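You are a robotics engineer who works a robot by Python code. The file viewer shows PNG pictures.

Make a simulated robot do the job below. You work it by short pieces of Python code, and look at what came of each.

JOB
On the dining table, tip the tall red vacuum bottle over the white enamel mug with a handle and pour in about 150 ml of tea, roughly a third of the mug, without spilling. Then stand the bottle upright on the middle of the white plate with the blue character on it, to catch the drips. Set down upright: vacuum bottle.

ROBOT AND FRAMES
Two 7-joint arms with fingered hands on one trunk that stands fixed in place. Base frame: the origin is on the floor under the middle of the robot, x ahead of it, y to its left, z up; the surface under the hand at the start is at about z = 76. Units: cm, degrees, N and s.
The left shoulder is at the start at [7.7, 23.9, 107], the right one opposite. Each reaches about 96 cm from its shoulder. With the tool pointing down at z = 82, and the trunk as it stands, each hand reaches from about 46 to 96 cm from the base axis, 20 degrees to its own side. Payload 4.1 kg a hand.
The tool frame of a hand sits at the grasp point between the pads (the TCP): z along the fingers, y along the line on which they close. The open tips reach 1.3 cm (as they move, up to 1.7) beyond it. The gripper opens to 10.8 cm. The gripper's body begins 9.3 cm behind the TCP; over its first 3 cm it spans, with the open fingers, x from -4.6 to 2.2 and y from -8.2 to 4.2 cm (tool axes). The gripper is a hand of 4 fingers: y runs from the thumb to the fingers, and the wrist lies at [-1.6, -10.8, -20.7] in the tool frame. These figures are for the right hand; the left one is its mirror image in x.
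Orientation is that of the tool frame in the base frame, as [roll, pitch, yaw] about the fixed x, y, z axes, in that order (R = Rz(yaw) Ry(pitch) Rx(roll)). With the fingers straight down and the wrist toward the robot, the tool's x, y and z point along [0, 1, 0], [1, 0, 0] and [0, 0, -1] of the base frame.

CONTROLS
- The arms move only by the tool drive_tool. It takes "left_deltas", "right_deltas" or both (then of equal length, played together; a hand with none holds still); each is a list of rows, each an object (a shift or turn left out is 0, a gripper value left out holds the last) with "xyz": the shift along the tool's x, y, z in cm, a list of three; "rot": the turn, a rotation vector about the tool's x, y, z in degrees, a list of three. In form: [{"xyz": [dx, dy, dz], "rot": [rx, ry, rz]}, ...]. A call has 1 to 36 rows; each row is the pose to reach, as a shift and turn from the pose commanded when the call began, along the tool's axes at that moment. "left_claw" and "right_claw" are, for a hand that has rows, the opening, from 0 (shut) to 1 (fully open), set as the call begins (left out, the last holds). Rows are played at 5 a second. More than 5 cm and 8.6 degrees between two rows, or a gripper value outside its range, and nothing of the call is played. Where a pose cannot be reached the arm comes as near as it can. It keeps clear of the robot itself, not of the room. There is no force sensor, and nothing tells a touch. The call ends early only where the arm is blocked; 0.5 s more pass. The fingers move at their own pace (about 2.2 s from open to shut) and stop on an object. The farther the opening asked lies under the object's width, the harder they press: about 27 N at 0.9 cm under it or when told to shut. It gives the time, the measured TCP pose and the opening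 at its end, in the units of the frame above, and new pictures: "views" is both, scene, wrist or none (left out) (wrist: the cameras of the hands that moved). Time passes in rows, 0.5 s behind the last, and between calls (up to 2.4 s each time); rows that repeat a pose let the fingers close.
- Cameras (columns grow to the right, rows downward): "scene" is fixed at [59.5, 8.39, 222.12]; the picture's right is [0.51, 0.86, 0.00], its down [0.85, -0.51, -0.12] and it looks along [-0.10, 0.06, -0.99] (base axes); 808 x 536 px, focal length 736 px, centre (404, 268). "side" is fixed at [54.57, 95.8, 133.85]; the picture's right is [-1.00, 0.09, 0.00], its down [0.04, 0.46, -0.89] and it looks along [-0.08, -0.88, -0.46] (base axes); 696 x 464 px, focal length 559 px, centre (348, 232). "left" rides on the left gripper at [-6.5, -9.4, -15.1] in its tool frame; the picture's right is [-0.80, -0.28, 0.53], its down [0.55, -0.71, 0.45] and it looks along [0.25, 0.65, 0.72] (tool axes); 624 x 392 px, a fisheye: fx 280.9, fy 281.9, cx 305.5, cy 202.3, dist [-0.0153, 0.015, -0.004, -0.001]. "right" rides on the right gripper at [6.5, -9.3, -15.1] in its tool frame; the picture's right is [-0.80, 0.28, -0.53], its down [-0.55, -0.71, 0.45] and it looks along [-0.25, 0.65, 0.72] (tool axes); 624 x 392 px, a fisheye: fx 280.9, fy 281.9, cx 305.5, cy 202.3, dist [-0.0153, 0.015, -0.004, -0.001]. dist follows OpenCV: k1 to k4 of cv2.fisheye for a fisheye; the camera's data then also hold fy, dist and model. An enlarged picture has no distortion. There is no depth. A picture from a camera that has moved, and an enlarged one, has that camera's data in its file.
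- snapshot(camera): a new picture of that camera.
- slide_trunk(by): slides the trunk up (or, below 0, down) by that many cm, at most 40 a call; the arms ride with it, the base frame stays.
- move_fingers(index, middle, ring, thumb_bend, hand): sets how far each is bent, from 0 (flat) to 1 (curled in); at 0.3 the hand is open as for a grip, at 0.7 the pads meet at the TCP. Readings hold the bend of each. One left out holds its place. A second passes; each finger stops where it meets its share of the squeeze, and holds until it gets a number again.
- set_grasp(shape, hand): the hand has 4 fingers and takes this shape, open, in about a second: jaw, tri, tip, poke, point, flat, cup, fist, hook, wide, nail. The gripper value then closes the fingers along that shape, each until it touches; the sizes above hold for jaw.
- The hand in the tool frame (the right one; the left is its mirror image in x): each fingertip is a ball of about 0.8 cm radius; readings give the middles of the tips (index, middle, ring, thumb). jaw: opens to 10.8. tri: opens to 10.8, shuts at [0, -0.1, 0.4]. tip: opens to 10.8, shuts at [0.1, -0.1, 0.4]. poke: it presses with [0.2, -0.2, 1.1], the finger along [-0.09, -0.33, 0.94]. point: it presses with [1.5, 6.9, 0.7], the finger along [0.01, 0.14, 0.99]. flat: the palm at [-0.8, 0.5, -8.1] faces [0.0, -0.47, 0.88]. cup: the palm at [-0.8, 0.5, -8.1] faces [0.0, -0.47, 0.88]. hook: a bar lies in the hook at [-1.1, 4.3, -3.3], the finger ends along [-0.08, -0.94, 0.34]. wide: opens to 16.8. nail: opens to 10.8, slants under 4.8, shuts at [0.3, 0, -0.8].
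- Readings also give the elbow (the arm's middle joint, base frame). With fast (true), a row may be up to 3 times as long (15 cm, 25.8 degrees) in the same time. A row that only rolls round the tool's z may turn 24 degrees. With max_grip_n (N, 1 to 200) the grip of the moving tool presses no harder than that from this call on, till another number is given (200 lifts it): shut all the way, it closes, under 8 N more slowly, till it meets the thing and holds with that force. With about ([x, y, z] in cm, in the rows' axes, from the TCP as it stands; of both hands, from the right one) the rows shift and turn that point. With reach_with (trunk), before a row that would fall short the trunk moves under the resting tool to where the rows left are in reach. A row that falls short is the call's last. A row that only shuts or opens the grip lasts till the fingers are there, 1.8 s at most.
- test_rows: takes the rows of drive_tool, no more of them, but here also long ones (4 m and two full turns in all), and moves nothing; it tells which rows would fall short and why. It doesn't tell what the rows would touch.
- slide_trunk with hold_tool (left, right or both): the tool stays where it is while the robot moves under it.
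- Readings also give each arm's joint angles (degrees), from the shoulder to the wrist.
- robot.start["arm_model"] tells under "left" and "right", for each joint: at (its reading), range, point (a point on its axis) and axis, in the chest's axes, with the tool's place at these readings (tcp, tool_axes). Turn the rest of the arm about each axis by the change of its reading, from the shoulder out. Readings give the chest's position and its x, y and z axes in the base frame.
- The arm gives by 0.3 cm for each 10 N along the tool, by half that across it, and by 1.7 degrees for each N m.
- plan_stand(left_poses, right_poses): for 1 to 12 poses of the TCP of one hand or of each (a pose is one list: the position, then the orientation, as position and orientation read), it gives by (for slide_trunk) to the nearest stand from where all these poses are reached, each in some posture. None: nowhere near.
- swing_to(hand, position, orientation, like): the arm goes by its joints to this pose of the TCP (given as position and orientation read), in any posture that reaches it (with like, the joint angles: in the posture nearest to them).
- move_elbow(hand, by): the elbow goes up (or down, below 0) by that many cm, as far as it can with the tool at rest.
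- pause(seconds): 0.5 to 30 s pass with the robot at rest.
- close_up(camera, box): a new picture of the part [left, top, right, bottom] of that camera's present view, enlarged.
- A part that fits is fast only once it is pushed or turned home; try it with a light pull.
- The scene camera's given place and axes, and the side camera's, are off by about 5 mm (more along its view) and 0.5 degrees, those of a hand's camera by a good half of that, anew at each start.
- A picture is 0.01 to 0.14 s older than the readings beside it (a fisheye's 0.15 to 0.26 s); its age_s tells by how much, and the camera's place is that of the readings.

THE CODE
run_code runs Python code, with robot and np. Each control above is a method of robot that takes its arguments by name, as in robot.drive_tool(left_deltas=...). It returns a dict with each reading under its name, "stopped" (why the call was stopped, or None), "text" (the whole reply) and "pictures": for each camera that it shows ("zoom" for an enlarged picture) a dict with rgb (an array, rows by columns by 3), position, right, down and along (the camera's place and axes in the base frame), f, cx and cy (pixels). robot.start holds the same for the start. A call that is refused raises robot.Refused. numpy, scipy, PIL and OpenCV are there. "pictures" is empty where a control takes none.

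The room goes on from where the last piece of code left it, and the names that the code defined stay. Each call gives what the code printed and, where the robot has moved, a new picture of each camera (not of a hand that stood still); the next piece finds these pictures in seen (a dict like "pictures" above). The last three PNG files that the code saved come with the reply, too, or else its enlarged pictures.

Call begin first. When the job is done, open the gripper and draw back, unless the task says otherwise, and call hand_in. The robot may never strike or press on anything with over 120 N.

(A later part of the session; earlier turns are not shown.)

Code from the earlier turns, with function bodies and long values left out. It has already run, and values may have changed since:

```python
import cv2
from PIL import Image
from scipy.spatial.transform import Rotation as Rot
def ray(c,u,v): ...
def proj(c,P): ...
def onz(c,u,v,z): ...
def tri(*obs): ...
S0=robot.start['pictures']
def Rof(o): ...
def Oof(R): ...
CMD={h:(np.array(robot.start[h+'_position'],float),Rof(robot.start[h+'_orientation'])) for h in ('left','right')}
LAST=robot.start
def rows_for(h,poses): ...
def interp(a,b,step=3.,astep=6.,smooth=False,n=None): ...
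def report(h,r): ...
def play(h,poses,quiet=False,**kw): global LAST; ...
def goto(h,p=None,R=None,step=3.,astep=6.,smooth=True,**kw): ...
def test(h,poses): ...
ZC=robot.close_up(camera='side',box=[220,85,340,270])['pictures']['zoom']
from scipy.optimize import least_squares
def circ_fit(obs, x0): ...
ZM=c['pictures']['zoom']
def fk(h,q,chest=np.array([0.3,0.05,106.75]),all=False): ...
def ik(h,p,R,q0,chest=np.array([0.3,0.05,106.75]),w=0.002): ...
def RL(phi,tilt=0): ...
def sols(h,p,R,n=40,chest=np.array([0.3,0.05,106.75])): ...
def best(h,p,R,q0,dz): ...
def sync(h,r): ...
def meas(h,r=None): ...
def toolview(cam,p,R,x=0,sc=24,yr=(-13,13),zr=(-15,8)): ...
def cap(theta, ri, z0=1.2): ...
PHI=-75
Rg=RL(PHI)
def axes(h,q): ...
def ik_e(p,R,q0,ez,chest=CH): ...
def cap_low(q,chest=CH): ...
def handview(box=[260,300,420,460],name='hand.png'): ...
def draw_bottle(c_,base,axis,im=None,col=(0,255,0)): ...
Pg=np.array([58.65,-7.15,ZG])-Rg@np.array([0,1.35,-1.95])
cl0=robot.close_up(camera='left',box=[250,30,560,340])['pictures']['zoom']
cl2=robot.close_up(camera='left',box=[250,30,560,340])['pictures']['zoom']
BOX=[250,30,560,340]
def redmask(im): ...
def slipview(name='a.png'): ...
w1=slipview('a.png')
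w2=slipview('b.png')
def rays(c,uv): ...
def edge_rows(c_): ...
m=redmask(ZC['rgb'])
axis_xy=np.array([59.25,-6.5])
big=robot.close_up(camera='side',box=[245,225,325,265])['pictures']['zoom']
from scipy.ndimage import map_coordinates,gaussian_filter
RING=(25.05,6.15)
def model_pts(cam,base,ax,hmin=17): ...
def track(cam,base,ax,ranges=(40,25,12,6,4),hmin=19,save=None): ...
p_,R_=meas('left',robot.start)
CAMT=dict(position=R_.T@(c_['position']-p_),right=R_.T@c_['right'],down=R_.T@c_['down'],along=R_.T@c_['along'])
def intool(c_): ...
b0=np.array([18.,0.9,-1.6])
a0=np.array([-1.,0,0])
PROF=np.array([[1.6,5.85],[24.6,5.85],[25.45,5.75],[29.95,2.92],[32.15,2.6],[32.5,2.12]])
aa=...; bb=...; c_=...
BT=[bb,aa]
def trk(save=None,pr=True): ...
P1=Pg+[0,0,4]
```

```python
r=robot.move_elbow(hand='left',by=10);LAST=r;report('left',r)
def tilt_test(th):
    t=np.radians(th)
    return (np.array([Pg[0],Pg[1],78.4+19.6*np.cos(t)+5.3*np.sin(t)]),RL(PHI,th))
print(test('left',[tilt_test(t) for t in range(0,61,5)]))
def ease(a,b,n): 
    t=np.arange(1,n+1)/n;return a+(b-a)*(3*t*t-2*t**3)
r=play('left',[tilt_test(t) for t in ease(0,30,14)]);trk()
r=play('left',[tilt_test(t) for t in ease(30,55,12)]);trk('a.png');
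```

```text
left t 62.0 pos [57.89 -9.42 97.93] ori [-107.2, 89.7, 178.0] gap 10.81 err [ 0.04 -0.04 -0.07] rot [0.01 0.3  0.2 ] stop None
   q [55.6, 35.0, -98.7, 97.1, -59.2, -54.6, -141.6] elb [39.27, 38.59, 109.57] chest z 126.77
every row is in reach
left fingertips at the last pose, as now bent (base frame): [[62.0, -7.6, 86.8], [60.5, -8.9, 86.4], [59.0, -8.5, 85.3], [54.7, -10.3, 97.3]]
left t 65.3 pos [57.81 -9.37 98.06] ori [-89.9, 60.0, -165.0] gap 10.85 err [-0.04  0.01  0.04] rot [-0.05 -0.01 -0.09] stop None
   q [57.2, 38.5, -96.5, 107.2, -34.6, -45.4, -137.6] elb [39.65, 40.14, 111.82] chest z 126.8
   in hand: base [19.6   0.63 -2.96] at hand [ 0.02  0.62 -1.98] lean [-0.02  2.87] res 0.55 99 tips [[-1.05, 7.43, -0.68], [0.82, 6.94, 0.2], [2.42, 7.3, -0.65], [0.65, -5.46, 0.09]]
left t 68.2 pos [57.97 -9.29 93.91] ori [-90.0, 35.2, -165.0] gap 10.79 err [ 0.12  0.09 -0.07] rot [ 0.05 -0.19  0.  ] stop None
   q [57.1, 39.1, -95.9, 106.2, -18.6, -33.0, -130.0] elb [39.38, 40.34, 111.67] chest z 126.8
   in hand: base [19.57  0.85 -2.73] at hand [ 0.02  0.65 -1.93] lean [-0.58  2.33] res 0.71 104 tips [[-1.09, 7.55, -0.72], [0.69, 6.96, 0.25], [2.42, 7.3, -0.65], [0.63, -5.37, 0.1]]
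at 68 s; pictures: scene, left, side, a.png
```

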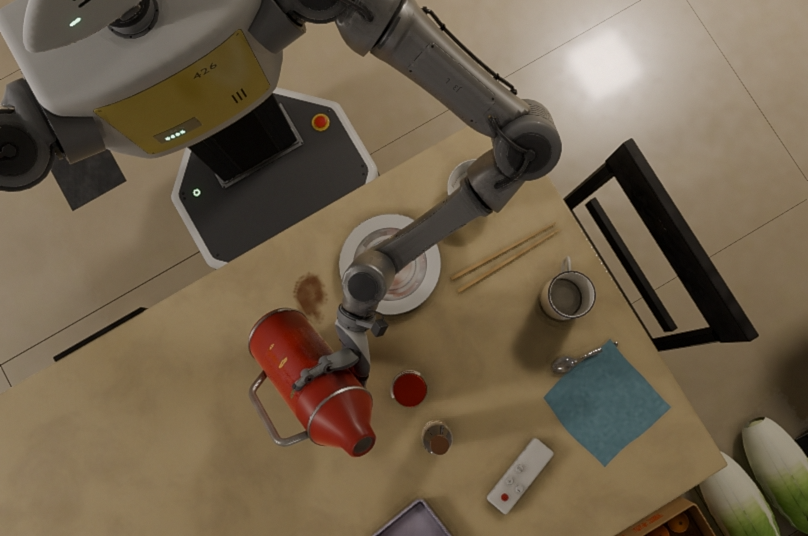

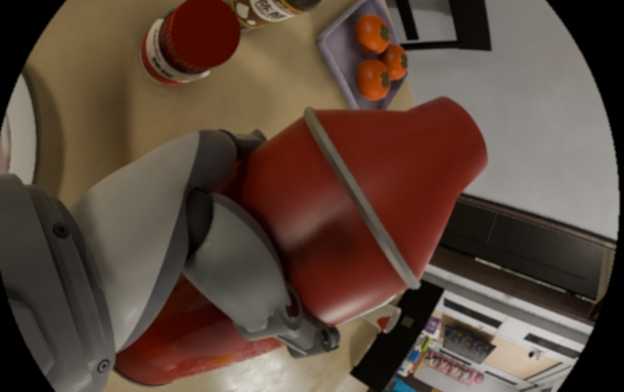

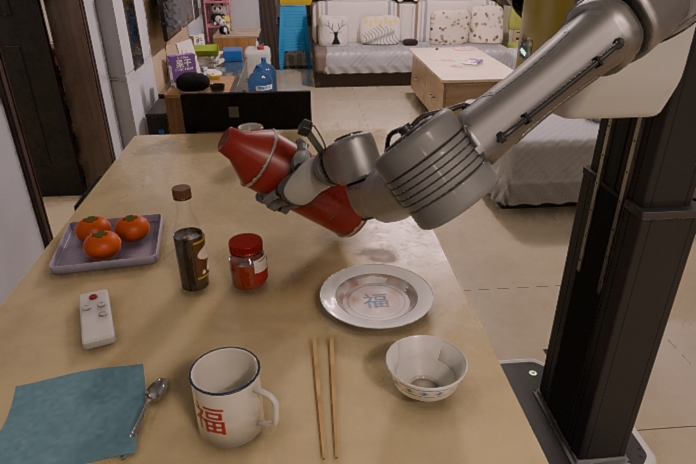

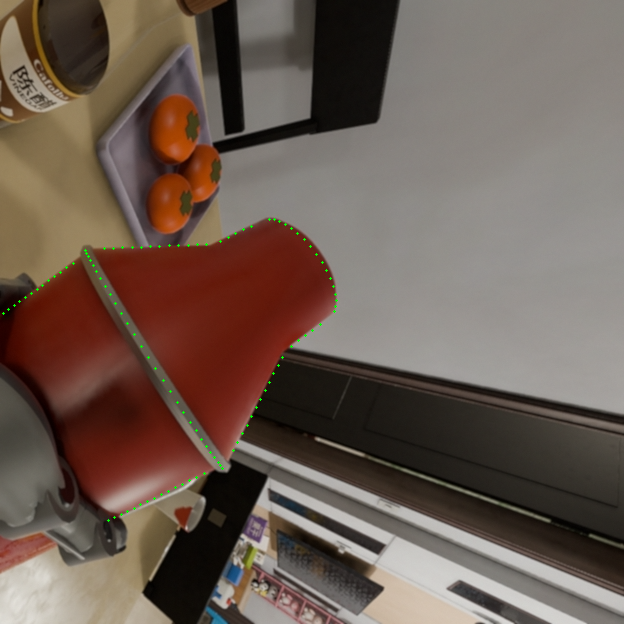

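```python
BIAS=np.radians([0,0.8,0.27])
def inhand():
    bb,aa=BT; piv=bb+aa*25
    a2=aa-BIAS;a2=a2/np.linalg.norm(a2)
    return piv-25*a2,a2
def lipz(th):
    t=np.radians(th)
    return max(81.2+3.9*np.sin(t)+32.5*np.cos(t),LIPZ)
LIPZ=89.2
MUGC=np.array([65.0,40.1])
PHIP=-30
def pour_pose(th,IH=None,back=1.0,dz=0):
    bb,aa=IH or inhand()
    d=np.array([-np.sin(np.radians(PHIP)),np.cos(np.radians(PHIP)),0])
    R=RL(PHIP,th-np.degrees(aa[1]))
    lip=bb+32.5*aa+np.array([0,2.0,0])
    L=np.r_[MUGC,lipz(th)+dz]-back*d
    return L-R@lip,R
for th in (30,45,55,70,80,88,95):
    p,R=pour_pose(th);qq,*x=best('left',p,R,np.array([40,74,-85,119,-28,-31,-90.]),20);print(th,p,np.round(qq),x,cap_low(qq))
way=[(np.array([57.85,-9.4,101.]),RL(-75,40)),(np.array([56.5,-6,108.]),RL(-75,30)),(np.array([55.,12,108.]),RL(-60,30)),pour_pose(40,back=3)]
print(test('left',way+[pour_pose(t) for t in (50,60,70,80,90,96)]))
```

```text
30 [ 61.36  30.91 101.54] [  39.   76.  -84.  121.  -31.  -62. -125.] [23, array([ 23.,  58., 120.]), array([ 38.,  33., 106.]), np.float64(0.0)] (array([36.7, 35.3, 94.9]), array([40. , 30.2, 99.9]))
45 [60.24 28.99 99.79] [  42.   76.  -87.  124.  -26.  -57. -116.] [20, array([ 23.,  58., 121.]), array([ 38.,  32., 107.]), np.float64(0.0)] (array([35.8, 34.4, 95.7]), array([ 39.8,  29.9, 100.6]))
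55 [59.71 28.06 97.91] [  43.   76.  -90.  124.  -24.  -51. -108.] [20, array([ 24.,  58., 121.]), array([ 38.,  32., 106.]), np.float64(0.0)] (array([35.6, 34.8, 95.3]), array([ 39.9,  30.3, 100. ]))
70 [59.25 27.26 94.15] [ 42.  75. -90. 119. -25. -40. -94.] [25, array([ 24.,  58., 120.]), array([ 39.,  33., 104.]), np.float64(0.0)] (array([36. , 36.4, 93.4]), array([40.4, 31.7, 97.8]))
80 [59.19 27.16 91.14] [ 39.  74. -88. 114. -29. -30. -83.] [30, array([ 23.,  58., 119.]), array([ 40.,  35., 102.]), np.float64(0.0)] (array([37. , 38.2, 91.1]), array([41. , 33.1, 95.5]))
88 [59.29 27.32 91.48] [ 41.  76. -90. 112. -34. -22. -70.] [32, array([ 23.,  58., 121.]), array([ 40.,  36., 102.]), np.float64(0.0)] (array([38.3, 40.3, 92. ]), array([41.5, 34.5, 96.1]))
95 [59.47 27.65 93.03] [ 45.  78. -91. 110. -44. -14. -53.] [34, array([ 23.,  59., 123.]), array([ 41.,  38., 104.]), np.float64(0.0)] (array([40.3, 43. , 94. ]), array([41.8, 36.3, 97.7]))
every row is in reach
left fingertips at the last pose, as now bent (base frame): [[59.0, 28.2, 85.7], [58.9, 26.2, 86.4], [57.3, 25.0, 86.3], [59.6, 27.7, 98.7]]
at 68 s; pictures: scene, side
```

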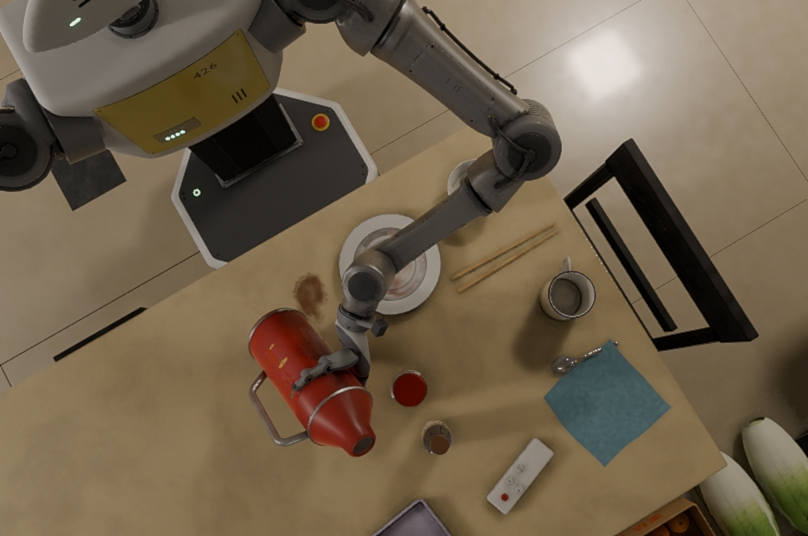

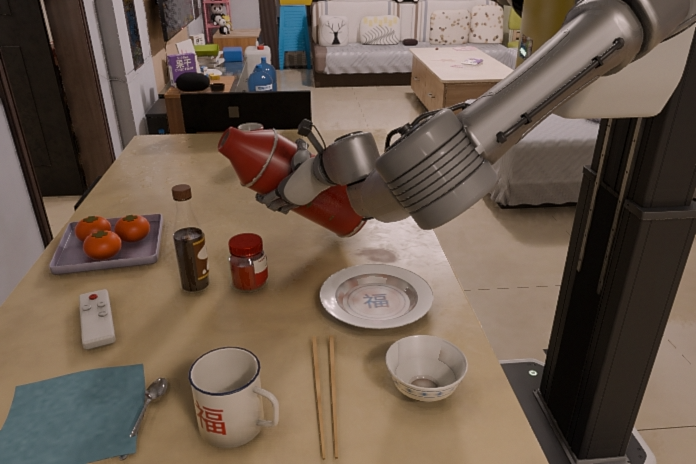

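```python
def path(start,way,step=1.6,astep=2.5):
    P=[start]+list(way);dense=[start]
    for a_,b_ in zip(P[:-1],P[1:]): dense+=interp(a_,b_,0.1,0.15)
    cost=np.r_[0,np.cumsum([max(np.linalg.norm(b_[0]-a_[0])/step,np.degrees(Rot.from_matrix(a_[1].T@b_[1]).magnitude())/astep) for a_,b_ in zip(dense[:-1],dense[1:])])]
    n=int(np.ceil(cost[-1]*1.3))+2
    t=np.arange(1,n+1)/n; s=0.5*(3*t*t-2*t**3)+0.5*t if n>20 else 3*t*t-2*t**3
    return [dense[min(np.searchsorted(cost,x*cost[-1]),len(dense)-1)] for x in s[:-1]]+[dense[-1]]
r=play('left',path(CMD['left'],way[:2]));trk()
pp=pour_pose(35,back=3,dz=3)
r=play('left',path(CMD['left'],[way[2],pp]));trk()
```

```text
left t 72.2 pos [ 56.53  -6.05 107.98] ori [-90.3, 59.6, -165.2] gap 10.8 err [ 0.03 -0.05 -0.02] rot [0.04 0.43 0.06] stop None
   q [68.4, 48.7, -99.0, 123.5, -24.3, -50.2, -139.1] elb [40.71, 43.87, 120.67] chest z 126.79
   in hand: base [19.65  0.65 -2.99] at hand [ 0.03  0.6  -1.98] lean [-0.16  2.96] res 1.06 101 tips [[-0.92, 7.57, -0.73], [0.79, 6.86, 0.16], [2.54, 7.23, -0.58], [0.55, -5.49, 0.0]]
left t 80.1 pos [ 59.92  28.6  104.23] ori [-89.8, 54.2, -120.0] gap 10.8 err [0.01 0.01 0.1 ] rot [ 0.08 -0.18 -0.16] stop None
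   q [49.8, 78.3, -94.9, 129.5, -27.2, -66.7, -121.5] elb [24.8, 58.66, 123.76] chest z 126.79
   in hand: base [19.66  0.85 -2.78] at hand [ 0.02  0.7  -1.89] lean [-0.46  2.62] res 0.66 103 tips [[-1.05, 7.38, -0.67], [0.79, 6.86, 0.16], [2.54, 7.23, -0.58], [0.55, -5.49, 0.0]]
at 80 s; pictures: scene, left, side, 091_zoom.png, 093_zoom.png
```

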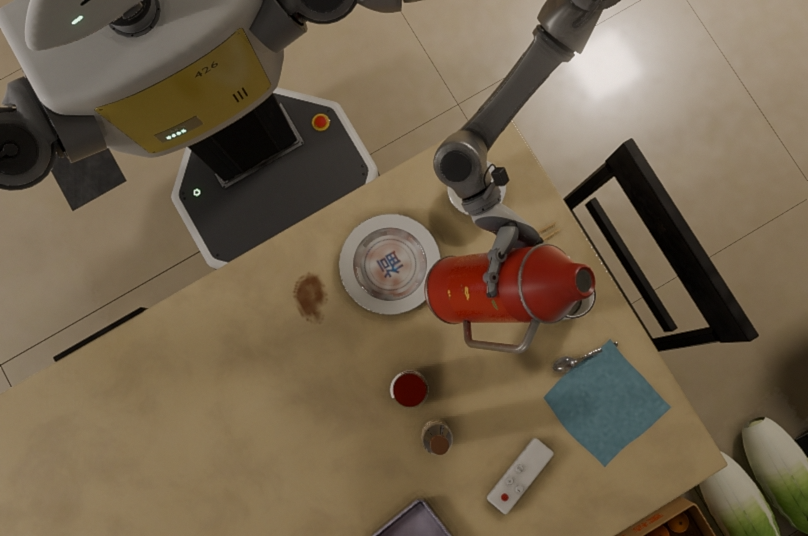

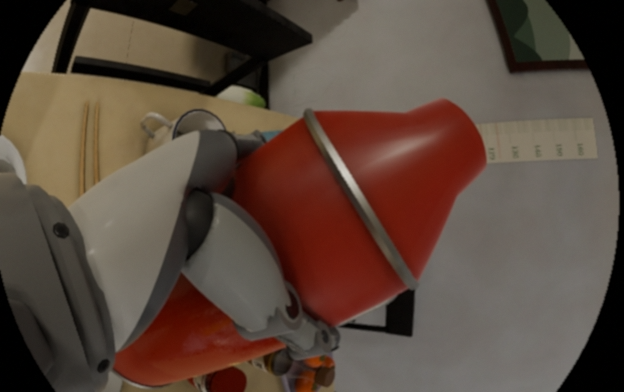

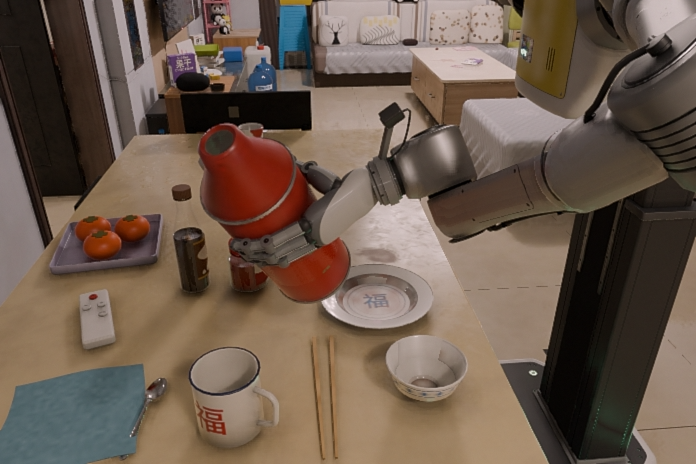

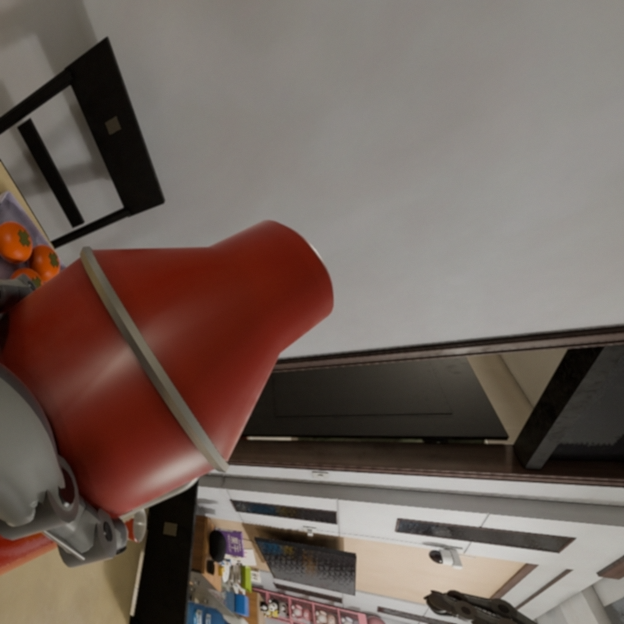

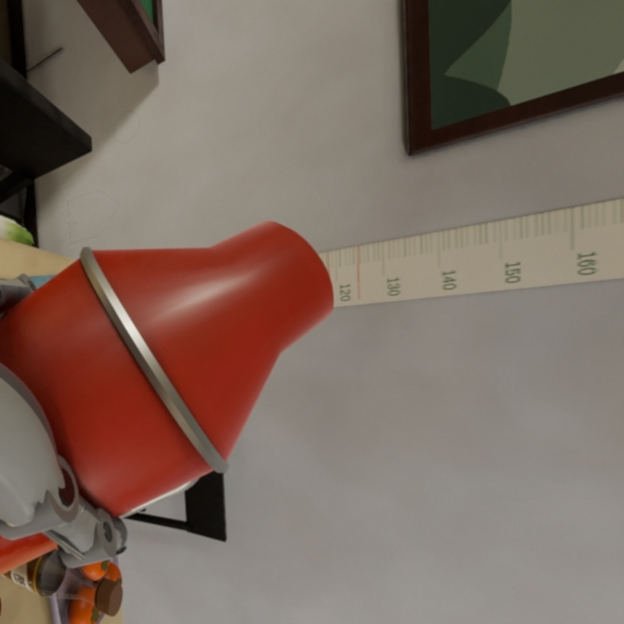

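```python
IH=inhand()
r=play('left',path(CMD['left'],[pour_pose(50,IH,dz=1),pour_pose(65,IH)],astep=2));trk()
def circle_pts(c,r_,n=72):
    t=np.linspace(0,2*np.pi,n,endpoint=False);return np.c_[c[0]+r_*np.cos(t),c[1]+r_*np.sin(t),np.full(n,c[2])]
def dots(im,c_,P,col=(0,255,0),s=1):
    for u,v in proj(c_,P):
        if abs(u)<5000 and abs(v)<5000: cv2.circle(im,(int(round(u)),int(round(v))),s,col,-1)
    return im
def world_bottle():
    p,R=meas('left');bb,aa=inhand();return p+R@bb,R@aa
def look(boxes,overlay=True):
    out={}
    B,A=world_bottle()
    for nm,(cam,box) in zip('abc',boxes):
        c_=robot.close_up(camera=cam,box=box)['pictures']['zoom'];out[cam]=c_
        im=c_['rgb'].copy()
        if overlay:
            draw_bottle(c_,B-0.1*A,A,im);dots(im,c_,circle_pts(np.r_[MUGC,85.6],4.45),(255,255,0))
        Image.fromarray(im).save(nm+'.png')
    return out
L65=look([('scene',[510,245,630,345]),('side',[150,230,330,450]),('left',[210,0,430,200])])
B,A=world_bottle();print(B,A,np.degrees(np.arccos(A[2])),'mouth',B+32.5*A)
```

```text
left t 85.0 pos [59.23 27.59 95.6 ] ori [-89.9, 23.8, -119.9] gap 12.43 err [-0.06  0.04  0.01] rot [ 0.01 -0.11  0.06] stop None
   q [42.9, 76.6, -91.0, 122.4, -24.9, -45.0, -98.7] elb [23.79, 58.66, 120.87] chest z 126.69
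   in hand: base [19.66  1.04 -2.69] at hand [ 0.02  0.68 -1.93] lean [-1.05  2.21] res 0.82 103 tips [[-1.05, 7.38, -0.67], [0.74, 6.85, 0.17], [2.5, 7.31, -0.62], [0.55, -5.49, 0.0]]
[48.32 13.76 86.4 ] [0.48 0.76 0.43] 64.36340704215348 mouth [ 63.87  38.6  100.46]
at 85 s; pictures: scene, left, side, a.png, b.png, c.png
```

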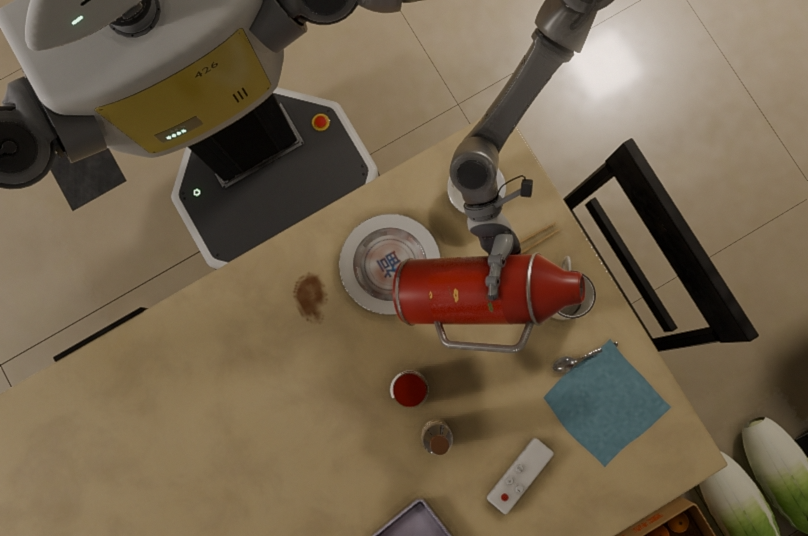

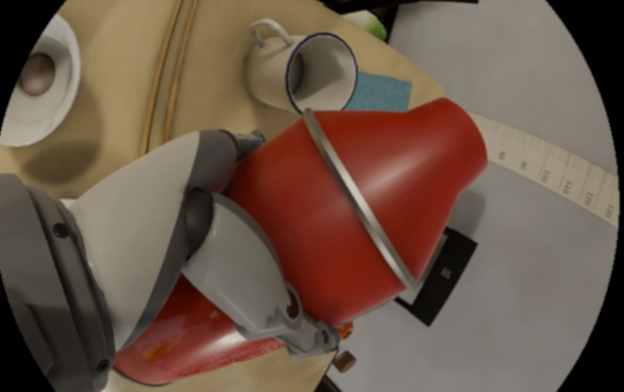

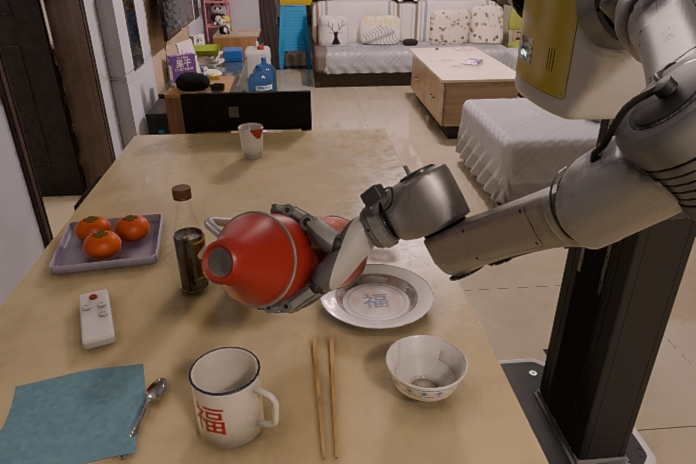

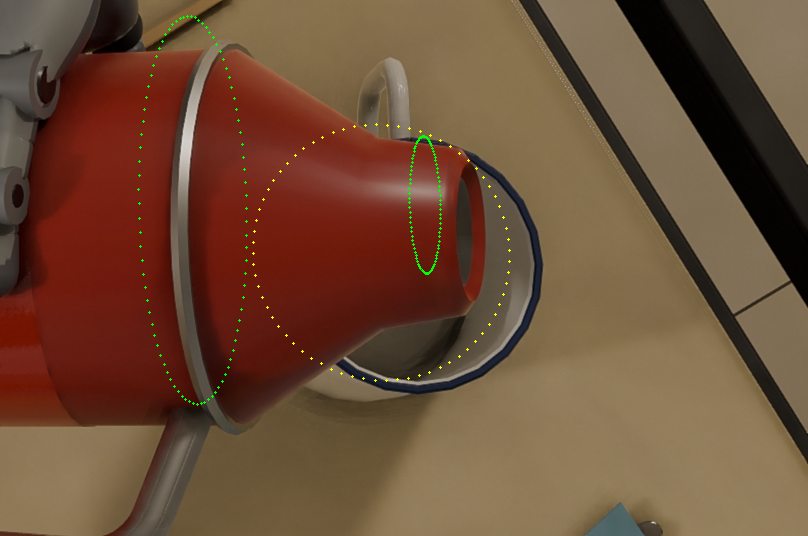

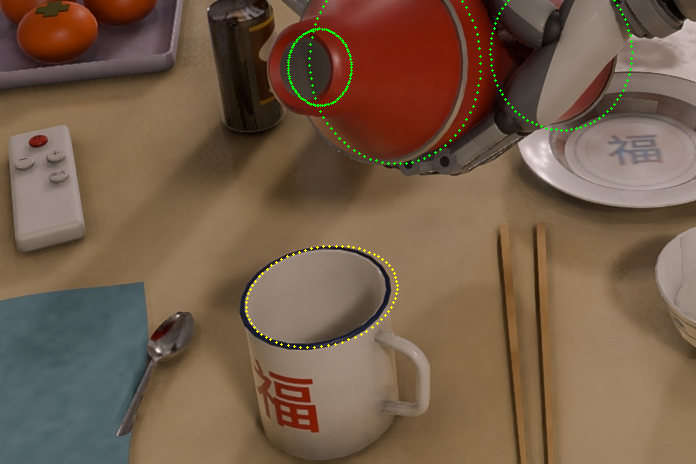

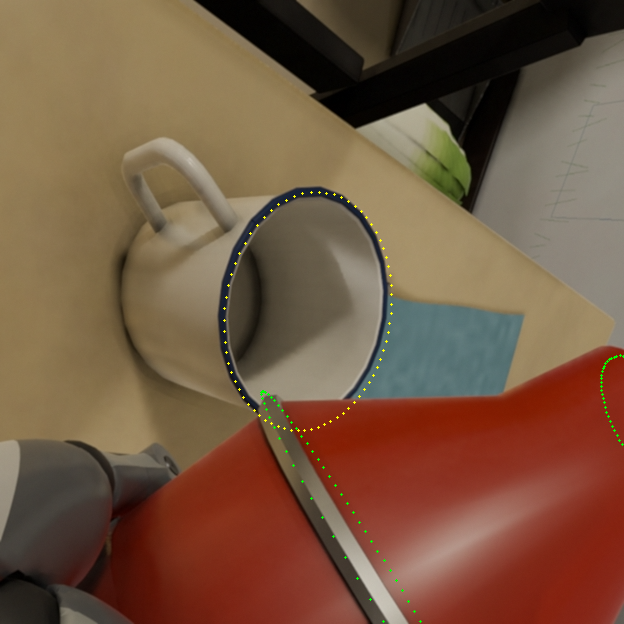

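```python
def wallz(c_,u,v,cxy,r_):
    o,d=ray(c_,u,v);w=o[:2]-cxy;A_=d[:2]@d[:2];B_=w@d[:2];C_=w@w-r_**2
    t=(-B_+np.sqrt(B_*B_-A_*C_))/A_;return o[2]+t*d[2]
cL=L65['left']
x,_=circ_fit([(cL,219,320),(cL,389,290),(cL,313,187),(cL,250,215),(cL,370,375),(cL,245,405),(cL,372,225)],[65,40,85.6,4.5]);print('left cam rim free',x,_)
def fixr(obs,r_,x0):
    def f(x): return [np.hypot(*(onz(c_,u,v,x[2])[:2]-x[:2]))-r_ for c_,u,v in obs]
    s=least_squares(f,x0);return s.x,np.abs(s.fun).max()
xr,_=fixr([(cL,219,320),(cL,389,290),(cL,313,187),(cL,250,215),(cL,370,375),(cL,245,405),(cL,372,225)],4.5,[65,40,85.6]);print(xr,_)
print('floor edge on wall',[wallz(cL,262,295,xr[:2],r_) for r_ in (3.9,4.1)])
for z in (85.2,85.6,86):
    pts_=np.array([onz(ZM,u,v,z) for u,v in [(286,295),(546,295),(416,165),(416,426)]]);print(z,pts_.mean(0),np.linalg.norm(pts_[0]-pts_[1])/2,np.linalg.norm(pts_[2]-pts_[3])/2,[wallz(ZM,476,305,pts_.mean(0)[:2],r_) for r_ in (3.9,4.0,4.1)])
MUGC=np.array([64.7,40.0])
IH=inhand()
r=play('left',[pour_pose(t,IH) for t in ease(65,76,14)]+[pour_pose(76,IH)]*3);trk()
L76=look([('scene',[530,262,620,328]),('side',[170,290,280,400]),('left',[290,0,510,200])],overlay=False)
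B,A=world_bottle();print(B,A,np.degrees(np.arccos(A[2])),'mouth',B+32.5*A)
```

```text
left cam rim free [ 47.31  37.1  106.85   0.  ] 1.2859805948757056e-07
[64.72 40.15 85.64] 0.11365853899553358
floor edge on wall [np.float64(76.65487807591079), np.float64(76.37051564944454)]
85.2 [66.03 40.94 85.2 ] 4.069592184535813 4.097130512260682 [np.float64(76.88326168478343), np.float64(76.48070232527002), np.float64(76.07864519450337)]
85.6 [66.01 40.85 85.6 ] 4.057703221098659 4.085161097968357 [np.float64(77.26166603542327), np.float64(76.85916684266408), np.float64(76.45716673030955)]
86 [65.99 40.75 86.  ] 4.045814257661513 4.0731916836760425 [np.float64(77.64007743933959), np.float64(77.23763821044801), np.float64(76.83569492553664)]
left t 88.9 pos [58.94 27.09 92.51] ori [-89.9, 12.2, -120.1] gap 12.43 err [-0.03 -0.04  0.08] rot [-0.01 -0.11 -0.12] stop None
   q [38.1, 75.4, -86.7, 117.9, -26.3, -34.2, -89.9] elb [22.46, 58.44, 119.33] chest z 126.69
   in hand: base [19.66  1.03 -2.57] at hand [ 0.01  0.7  -1.89] lean [-0.99  2.  ] res 0.77 104 tips [[-1.05, 7.38, -0.67], [0.77, 6.9, 0.15], [2.5, 7.31, -0.62], [0.55, -5.49, 0.0]]
[47.33 11.95 87.  ] [0.51 0.82 0.24] 76.01658531365334 mouth [63.99 38.73 94.85]
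at 89 s; pictures: scene, left, side, a.png, b.png, c.png
```

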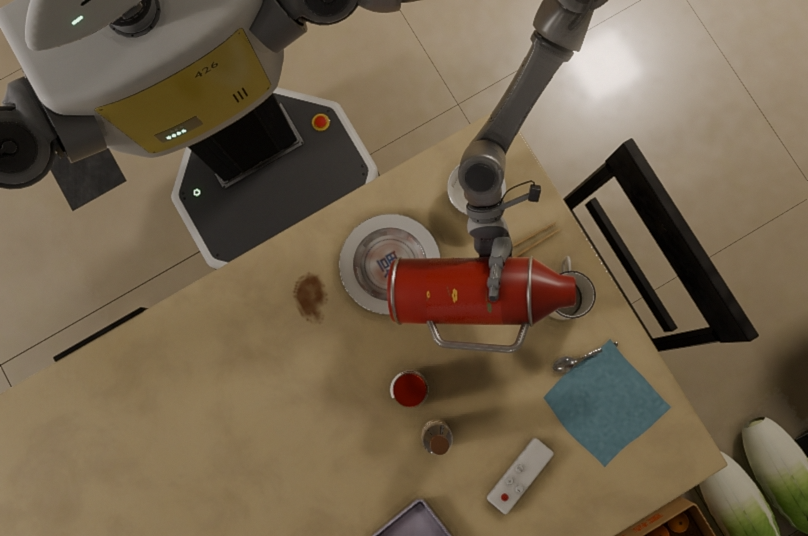

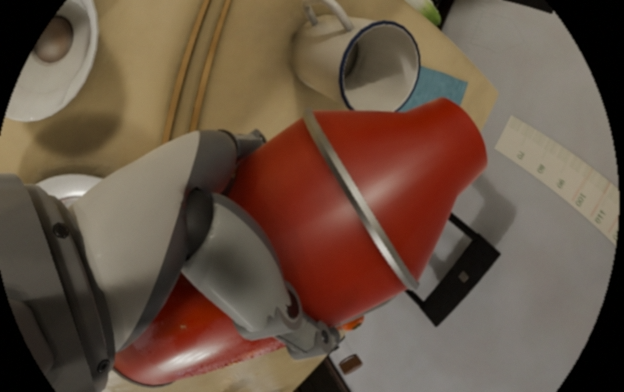

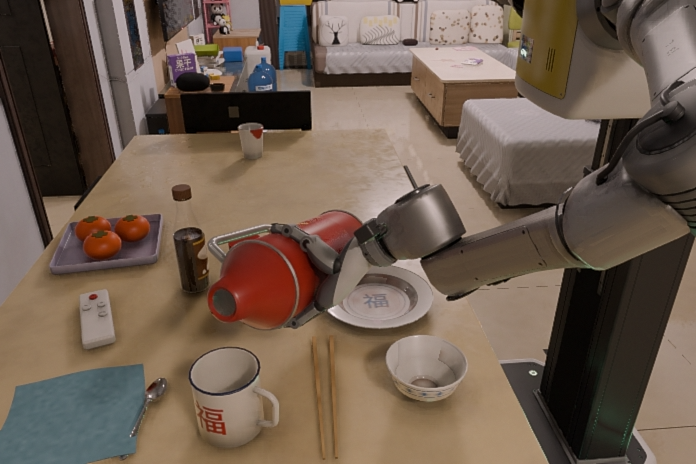

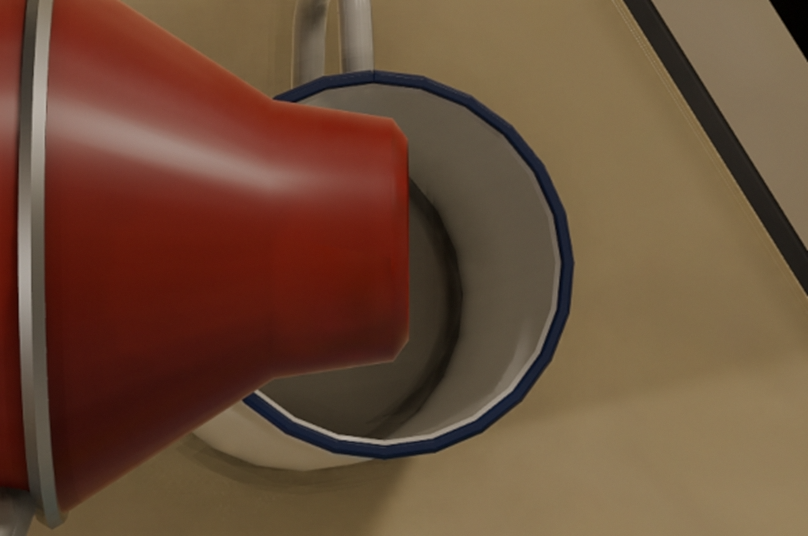

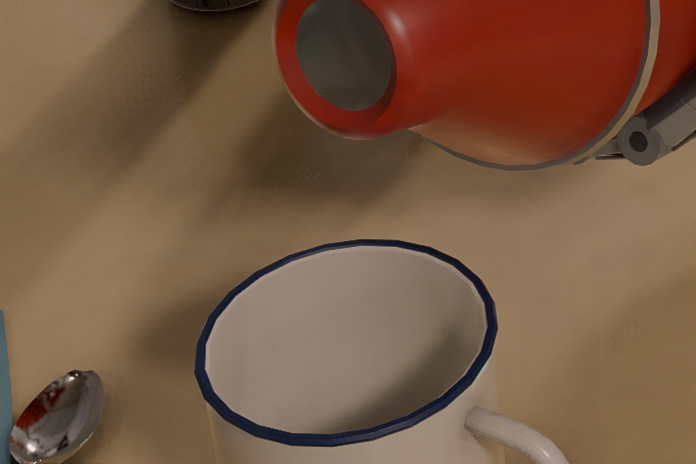

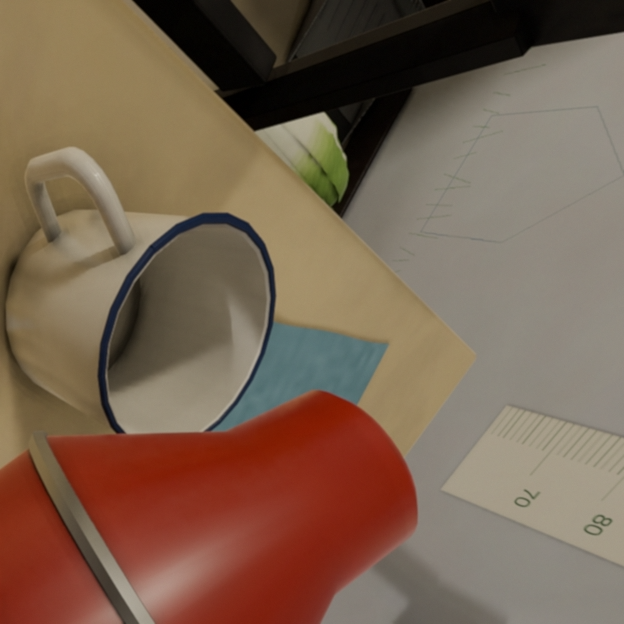

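```python
SB=[530,262,620,328]; DB=[170,300,280,410]; LB=[330,0,520,170]
def snap3(left=True):
    s=robot.close_up(camera='scene',box=SB);d=robot.close_up(camera='side',box=DB)
    o={'scene':s['pictures']['zoom'],'side':d['pictures']['zoom']}
    if left:o['left']=robot.close_up(camera='left',box=LB)['pictures']['zoom']
    return o
def brown(im):
    im=gaussian_filter(im.astype(float),(1.5,1.5,0));return (im[...,0]-im[...,2])/(im.sum(2)+10)
E0=snap3()
mfloor=np.zeros((536,808),np.uint8);cv2.fillPoly(mfloor,[np.array([[330,400],[400,385],[425,340],[425,250],[445,260],[450,310],[430,375],[380,420],[340,420]])],1)
mwall=np.zeros((464,696),np.uint8);cv2.ellipse(mwall,(346,320),(125,62),-14,0,360,1,-1)
def signs(o):
    a_=(brown(o['scene']['rgb'])-brown(E0['scene']['rgb']))[mfloor>0]
    b_=(brown(o['side']['rgb'])-brown(E0['side']['rgb']))[mwall>0]
    return round(float(np.mean(a_>0.05)),3),round(float(np.mean(b_>0.05)),3)
def sheet(frames,name='a.png',keys=('scene','side','left'),h=260):
    rows=[]
    for lab,o in frames:
        ims=[cv2.resize(o[k]['rgb'],(int(o[k]['rgb'].shape[1]*h/o[k]['rgb'].shape[0]),h),interpolation=cv2.INTER_AREA) for k in keys]
        im=np.ascontiguousarray(np.clip(np.hstack(ims)*1.35,0,255).astype(np.uint8));cv2.putText(im,lab,(5,20),0,0.6,(255,255,0),2);rows.append(im)
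    Image.fromarray(np.vstack(rows)).save(name)
im=E0['side']['rgb'].copy();im[mwall>0]//=2;Image.fromarray(im).save('b.png')
print(signs(snap3()))
IH=inhand();TH=76.;frames=[]
def tilt_to(th,n=2,hold=0):
    global TH
    r=play('left',[pour_pose(t,IH) for t in np.linspace(TH,th,n+1)[1:]]+[pour_pose(th,IH)]*hold,quiet=True);TH=th;return r
while TH<84:
    r=tilt_to(TH+1,3,1);o=snap3();sg=signs(o);frames.append(('%.1f'%TH,o));print(TH,r['clock'],sg)
    if max(sg)>0.02:
        tilt_to(TH-4,2);frames.append(('back',snap3()));break
sheet(frames[-4:]);trk();
Image.fromarray(frames[-1][1]['side']['rgb']).save('c.png')
```

```text
(0.0, 0.0)
77.0 90.2 (0.0, 0.0)
78.0 91.5 (0.0, 0.0)
79.0 92.8 (0.0, 0.0)
80.0 94.1 (0.0, 0.0)
81.0 95.4 (0.0, 0.0)
82.0 96.7 (0.0, 0.0)
83.0 98.0 (0.0, 0.0)
84.0 99.3 (0.0, 0.0)
   in hand: base [19.65  1.06 -2.52] at hand [ 0.01  0.7  -1.88] lean [-1.07  1.87] res 0.96 102 tips [[-1.05, 7.38, -0.67], [0.77, 6.9, 0.15], [2.63, 7.27, -0.64], [0.55, -5.49, 0.0]]
at 99 s; pictures: scene, left, side, b.png, a.png, c.png
```

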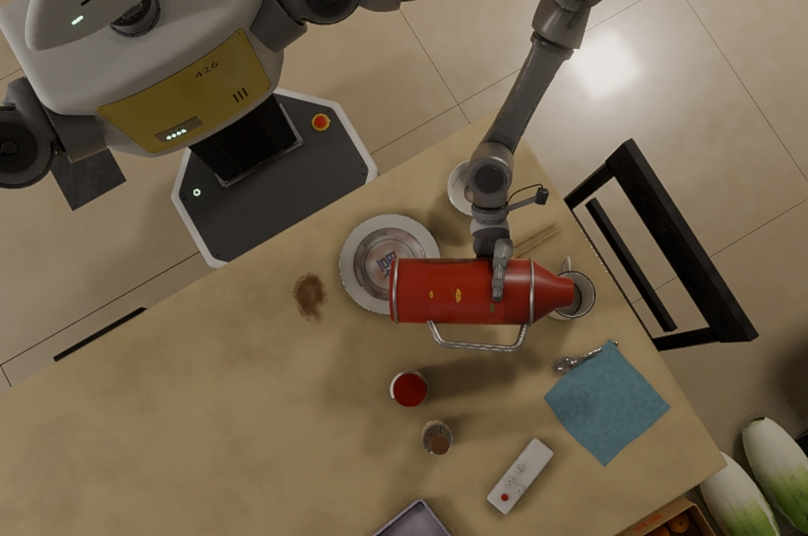

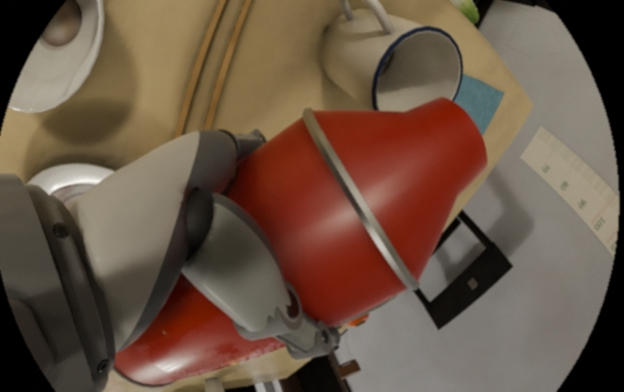

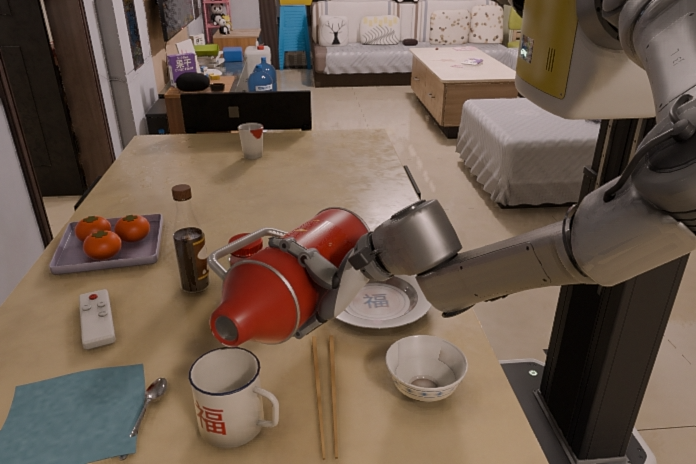

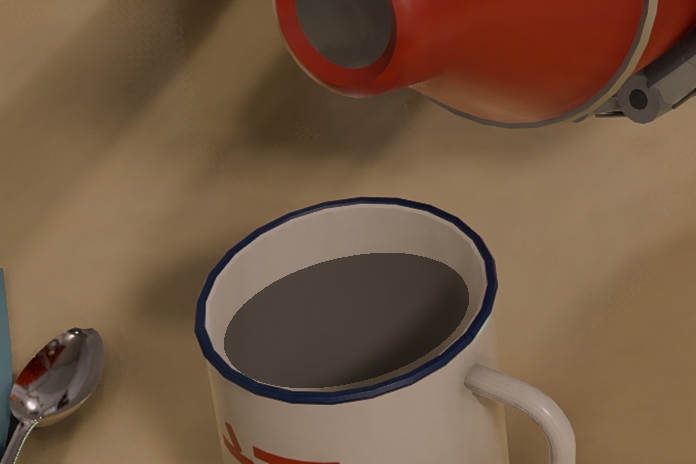

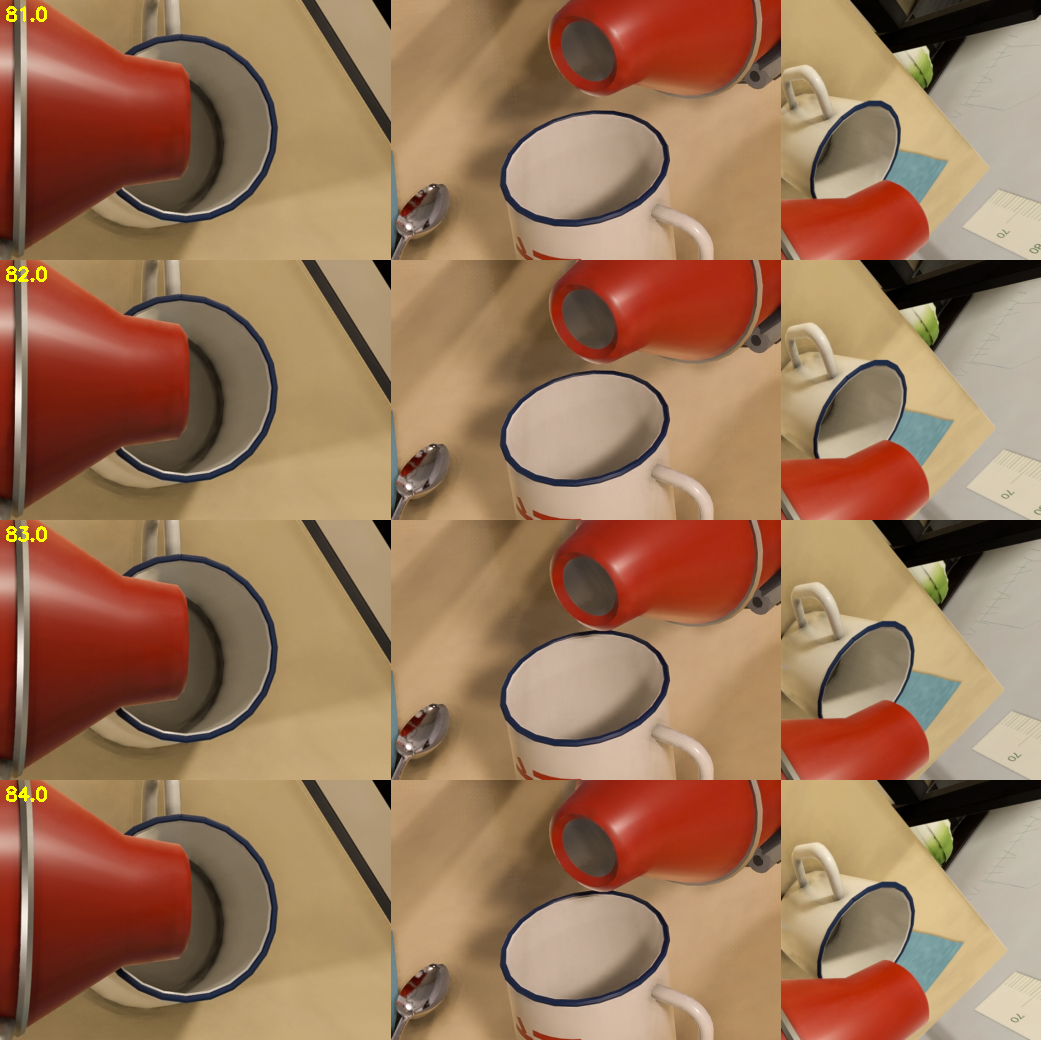

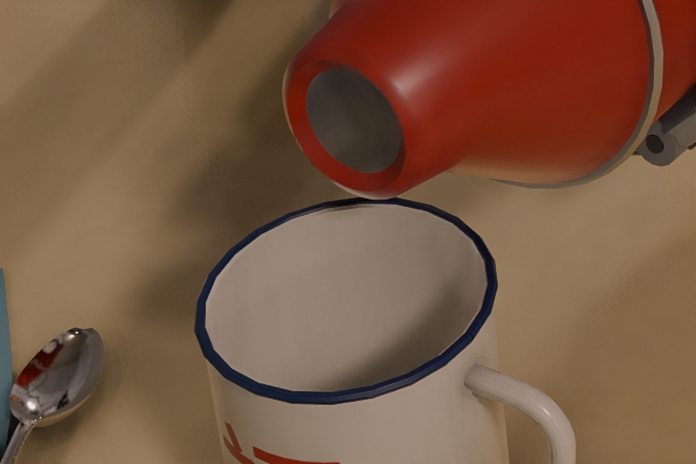

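```python
E1=snap3()
mo,_=tri((E1['side'],354,120),(E1['scene'],385,250));mg,_2=tri((E1['side'],346,300),(E1['scene'],377,264));print(mo,_,mg,_2,mo-mg)
sc_=E1['scene']
rimpts=np.array([onz(sc_,u,v,85.6) for u,v in [(574,264),(376,69),(378,459)]]);print(rimpts)
MS=np.array([66.01,40.85]);RI=4.04
ZS=np.arange(75.5,85.0,0.04)
def wallprof(c_,cxy,az0,span=30):
    az=np.radians(np.linspace(az0-span,az0+span,41))
    P=np.stack(np.broadcast_arrays(cxy[0]+RI*np.cos(az)[None],cxy[1]+RI*np.sin(az)[None],ZS[:,None]),-1)
    uv=proj(c_,P.reshape(-1,3))
    v=np.stack([map_coordinates(c_['rgb'][...,k].astype(float),[uv[:,1],uv[:,0]],order=1,mode='nearest') for k in range(3)],-1).reshape(len(ZS),len(az),3)
    return np.median(v,1)
PE=wallprof(sc_,MS,72)
for z,v in list(zip(ZS,PE))[:60:3]: print(round(z,2),v)
frames=[]
while TH<93:
    r=tilt_to(TH+0.5,2,1);o=snap3();sg=signs(o);frames.append(('%.1f'%TH,o));print(TH,r['clock'],sg)
    if max(sg)>0.02:
        TON=TH
        tilt_to(TH-3,2,2);frames.append(('back',snap3()));break
sheet(frames[-4:]);trk();
Image.fromarray(frames[-2][1]['side']['rgb']).save('b.png')
Image.fromarray(frames[-1][1]['scene']['rgb']).save('c.png')
```

```text
[65.08 39.62 91.61] [0.45, 0.45] [65.65 40.7  85.82] [0.32, 0.32] [-0.57 -1.07  5.78]
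[[68.28 44.67 85.6 ]
 [62.17 43.17 85.6 ]
 [69.76 38.44 85.6 ]]
75.5 [26.47 21.07 14.09]
75.62 [26.22 20.82 14.35]
75.74 [26.   21.02 14.17]
75.86 [26.54 21.1  14.83]
75.98 [27.27 21.85 15.02]
76.1 [27.33 22.82 15.33]
76.22 [28. 23. 16.]
76.34 [27.25 22.27 15.27]
76.46 [29.61 24.45 17.57]
76.58 [38.76 33.4  24.65]
76.7 [47.01 41.18 30.73]
76.82 [52.39 45.81 34.56]
76.94 [56.93 49.5  37.92]
77.06 [61.39 53.46 40.99]
77.18 [64.93 56.38 43.39]
77.3 [67.94 59.1  45.74]
77.42 [70.03 61.03 46.96]
77.54 [72.13 63.04 48.95]
77.66 [74.   64.75 50.15]
77.78 [74.98 65.98 51.  ]
84.5 100.4 (0.0, 0.0)
85.0 101.5 (0.0, 0.0)
85.5 102.6 (0.0, 0.0)
86.0 104.1 (0.0, 0.0)
86.5 105.5 (0.0, 0.0)
87.0 107.1 (0.0, 0.0)
87.5 108.5 (0.0, 0.0)
88.0 109.8 (0.0, 0.0)
88.5 111.5 (0.0, 0.0)
89.0 113.5 (0.0, 0.0)
89.5 115.2 (0.0, 0.0)
90.0 116.7 (0.0, 0.006)
90.5 118.9 (0.0, 0.008)
91.0 121.1 (0.737, 0.033)
   in hand: base [19.66  1.02 -2.53] at hand [ 0.01  0.69 -1.88] lean [-0.98  1.89] res 0.9 102 tips [[-1.05, 7.38, -0.67], [0.77, 6.9, 0.15], [2.47, 7.34, -0.59], [0.55, -5.49, 0.0]]
at 125 s; pictures: scene, left, side, a.png, b.png, c.png
```

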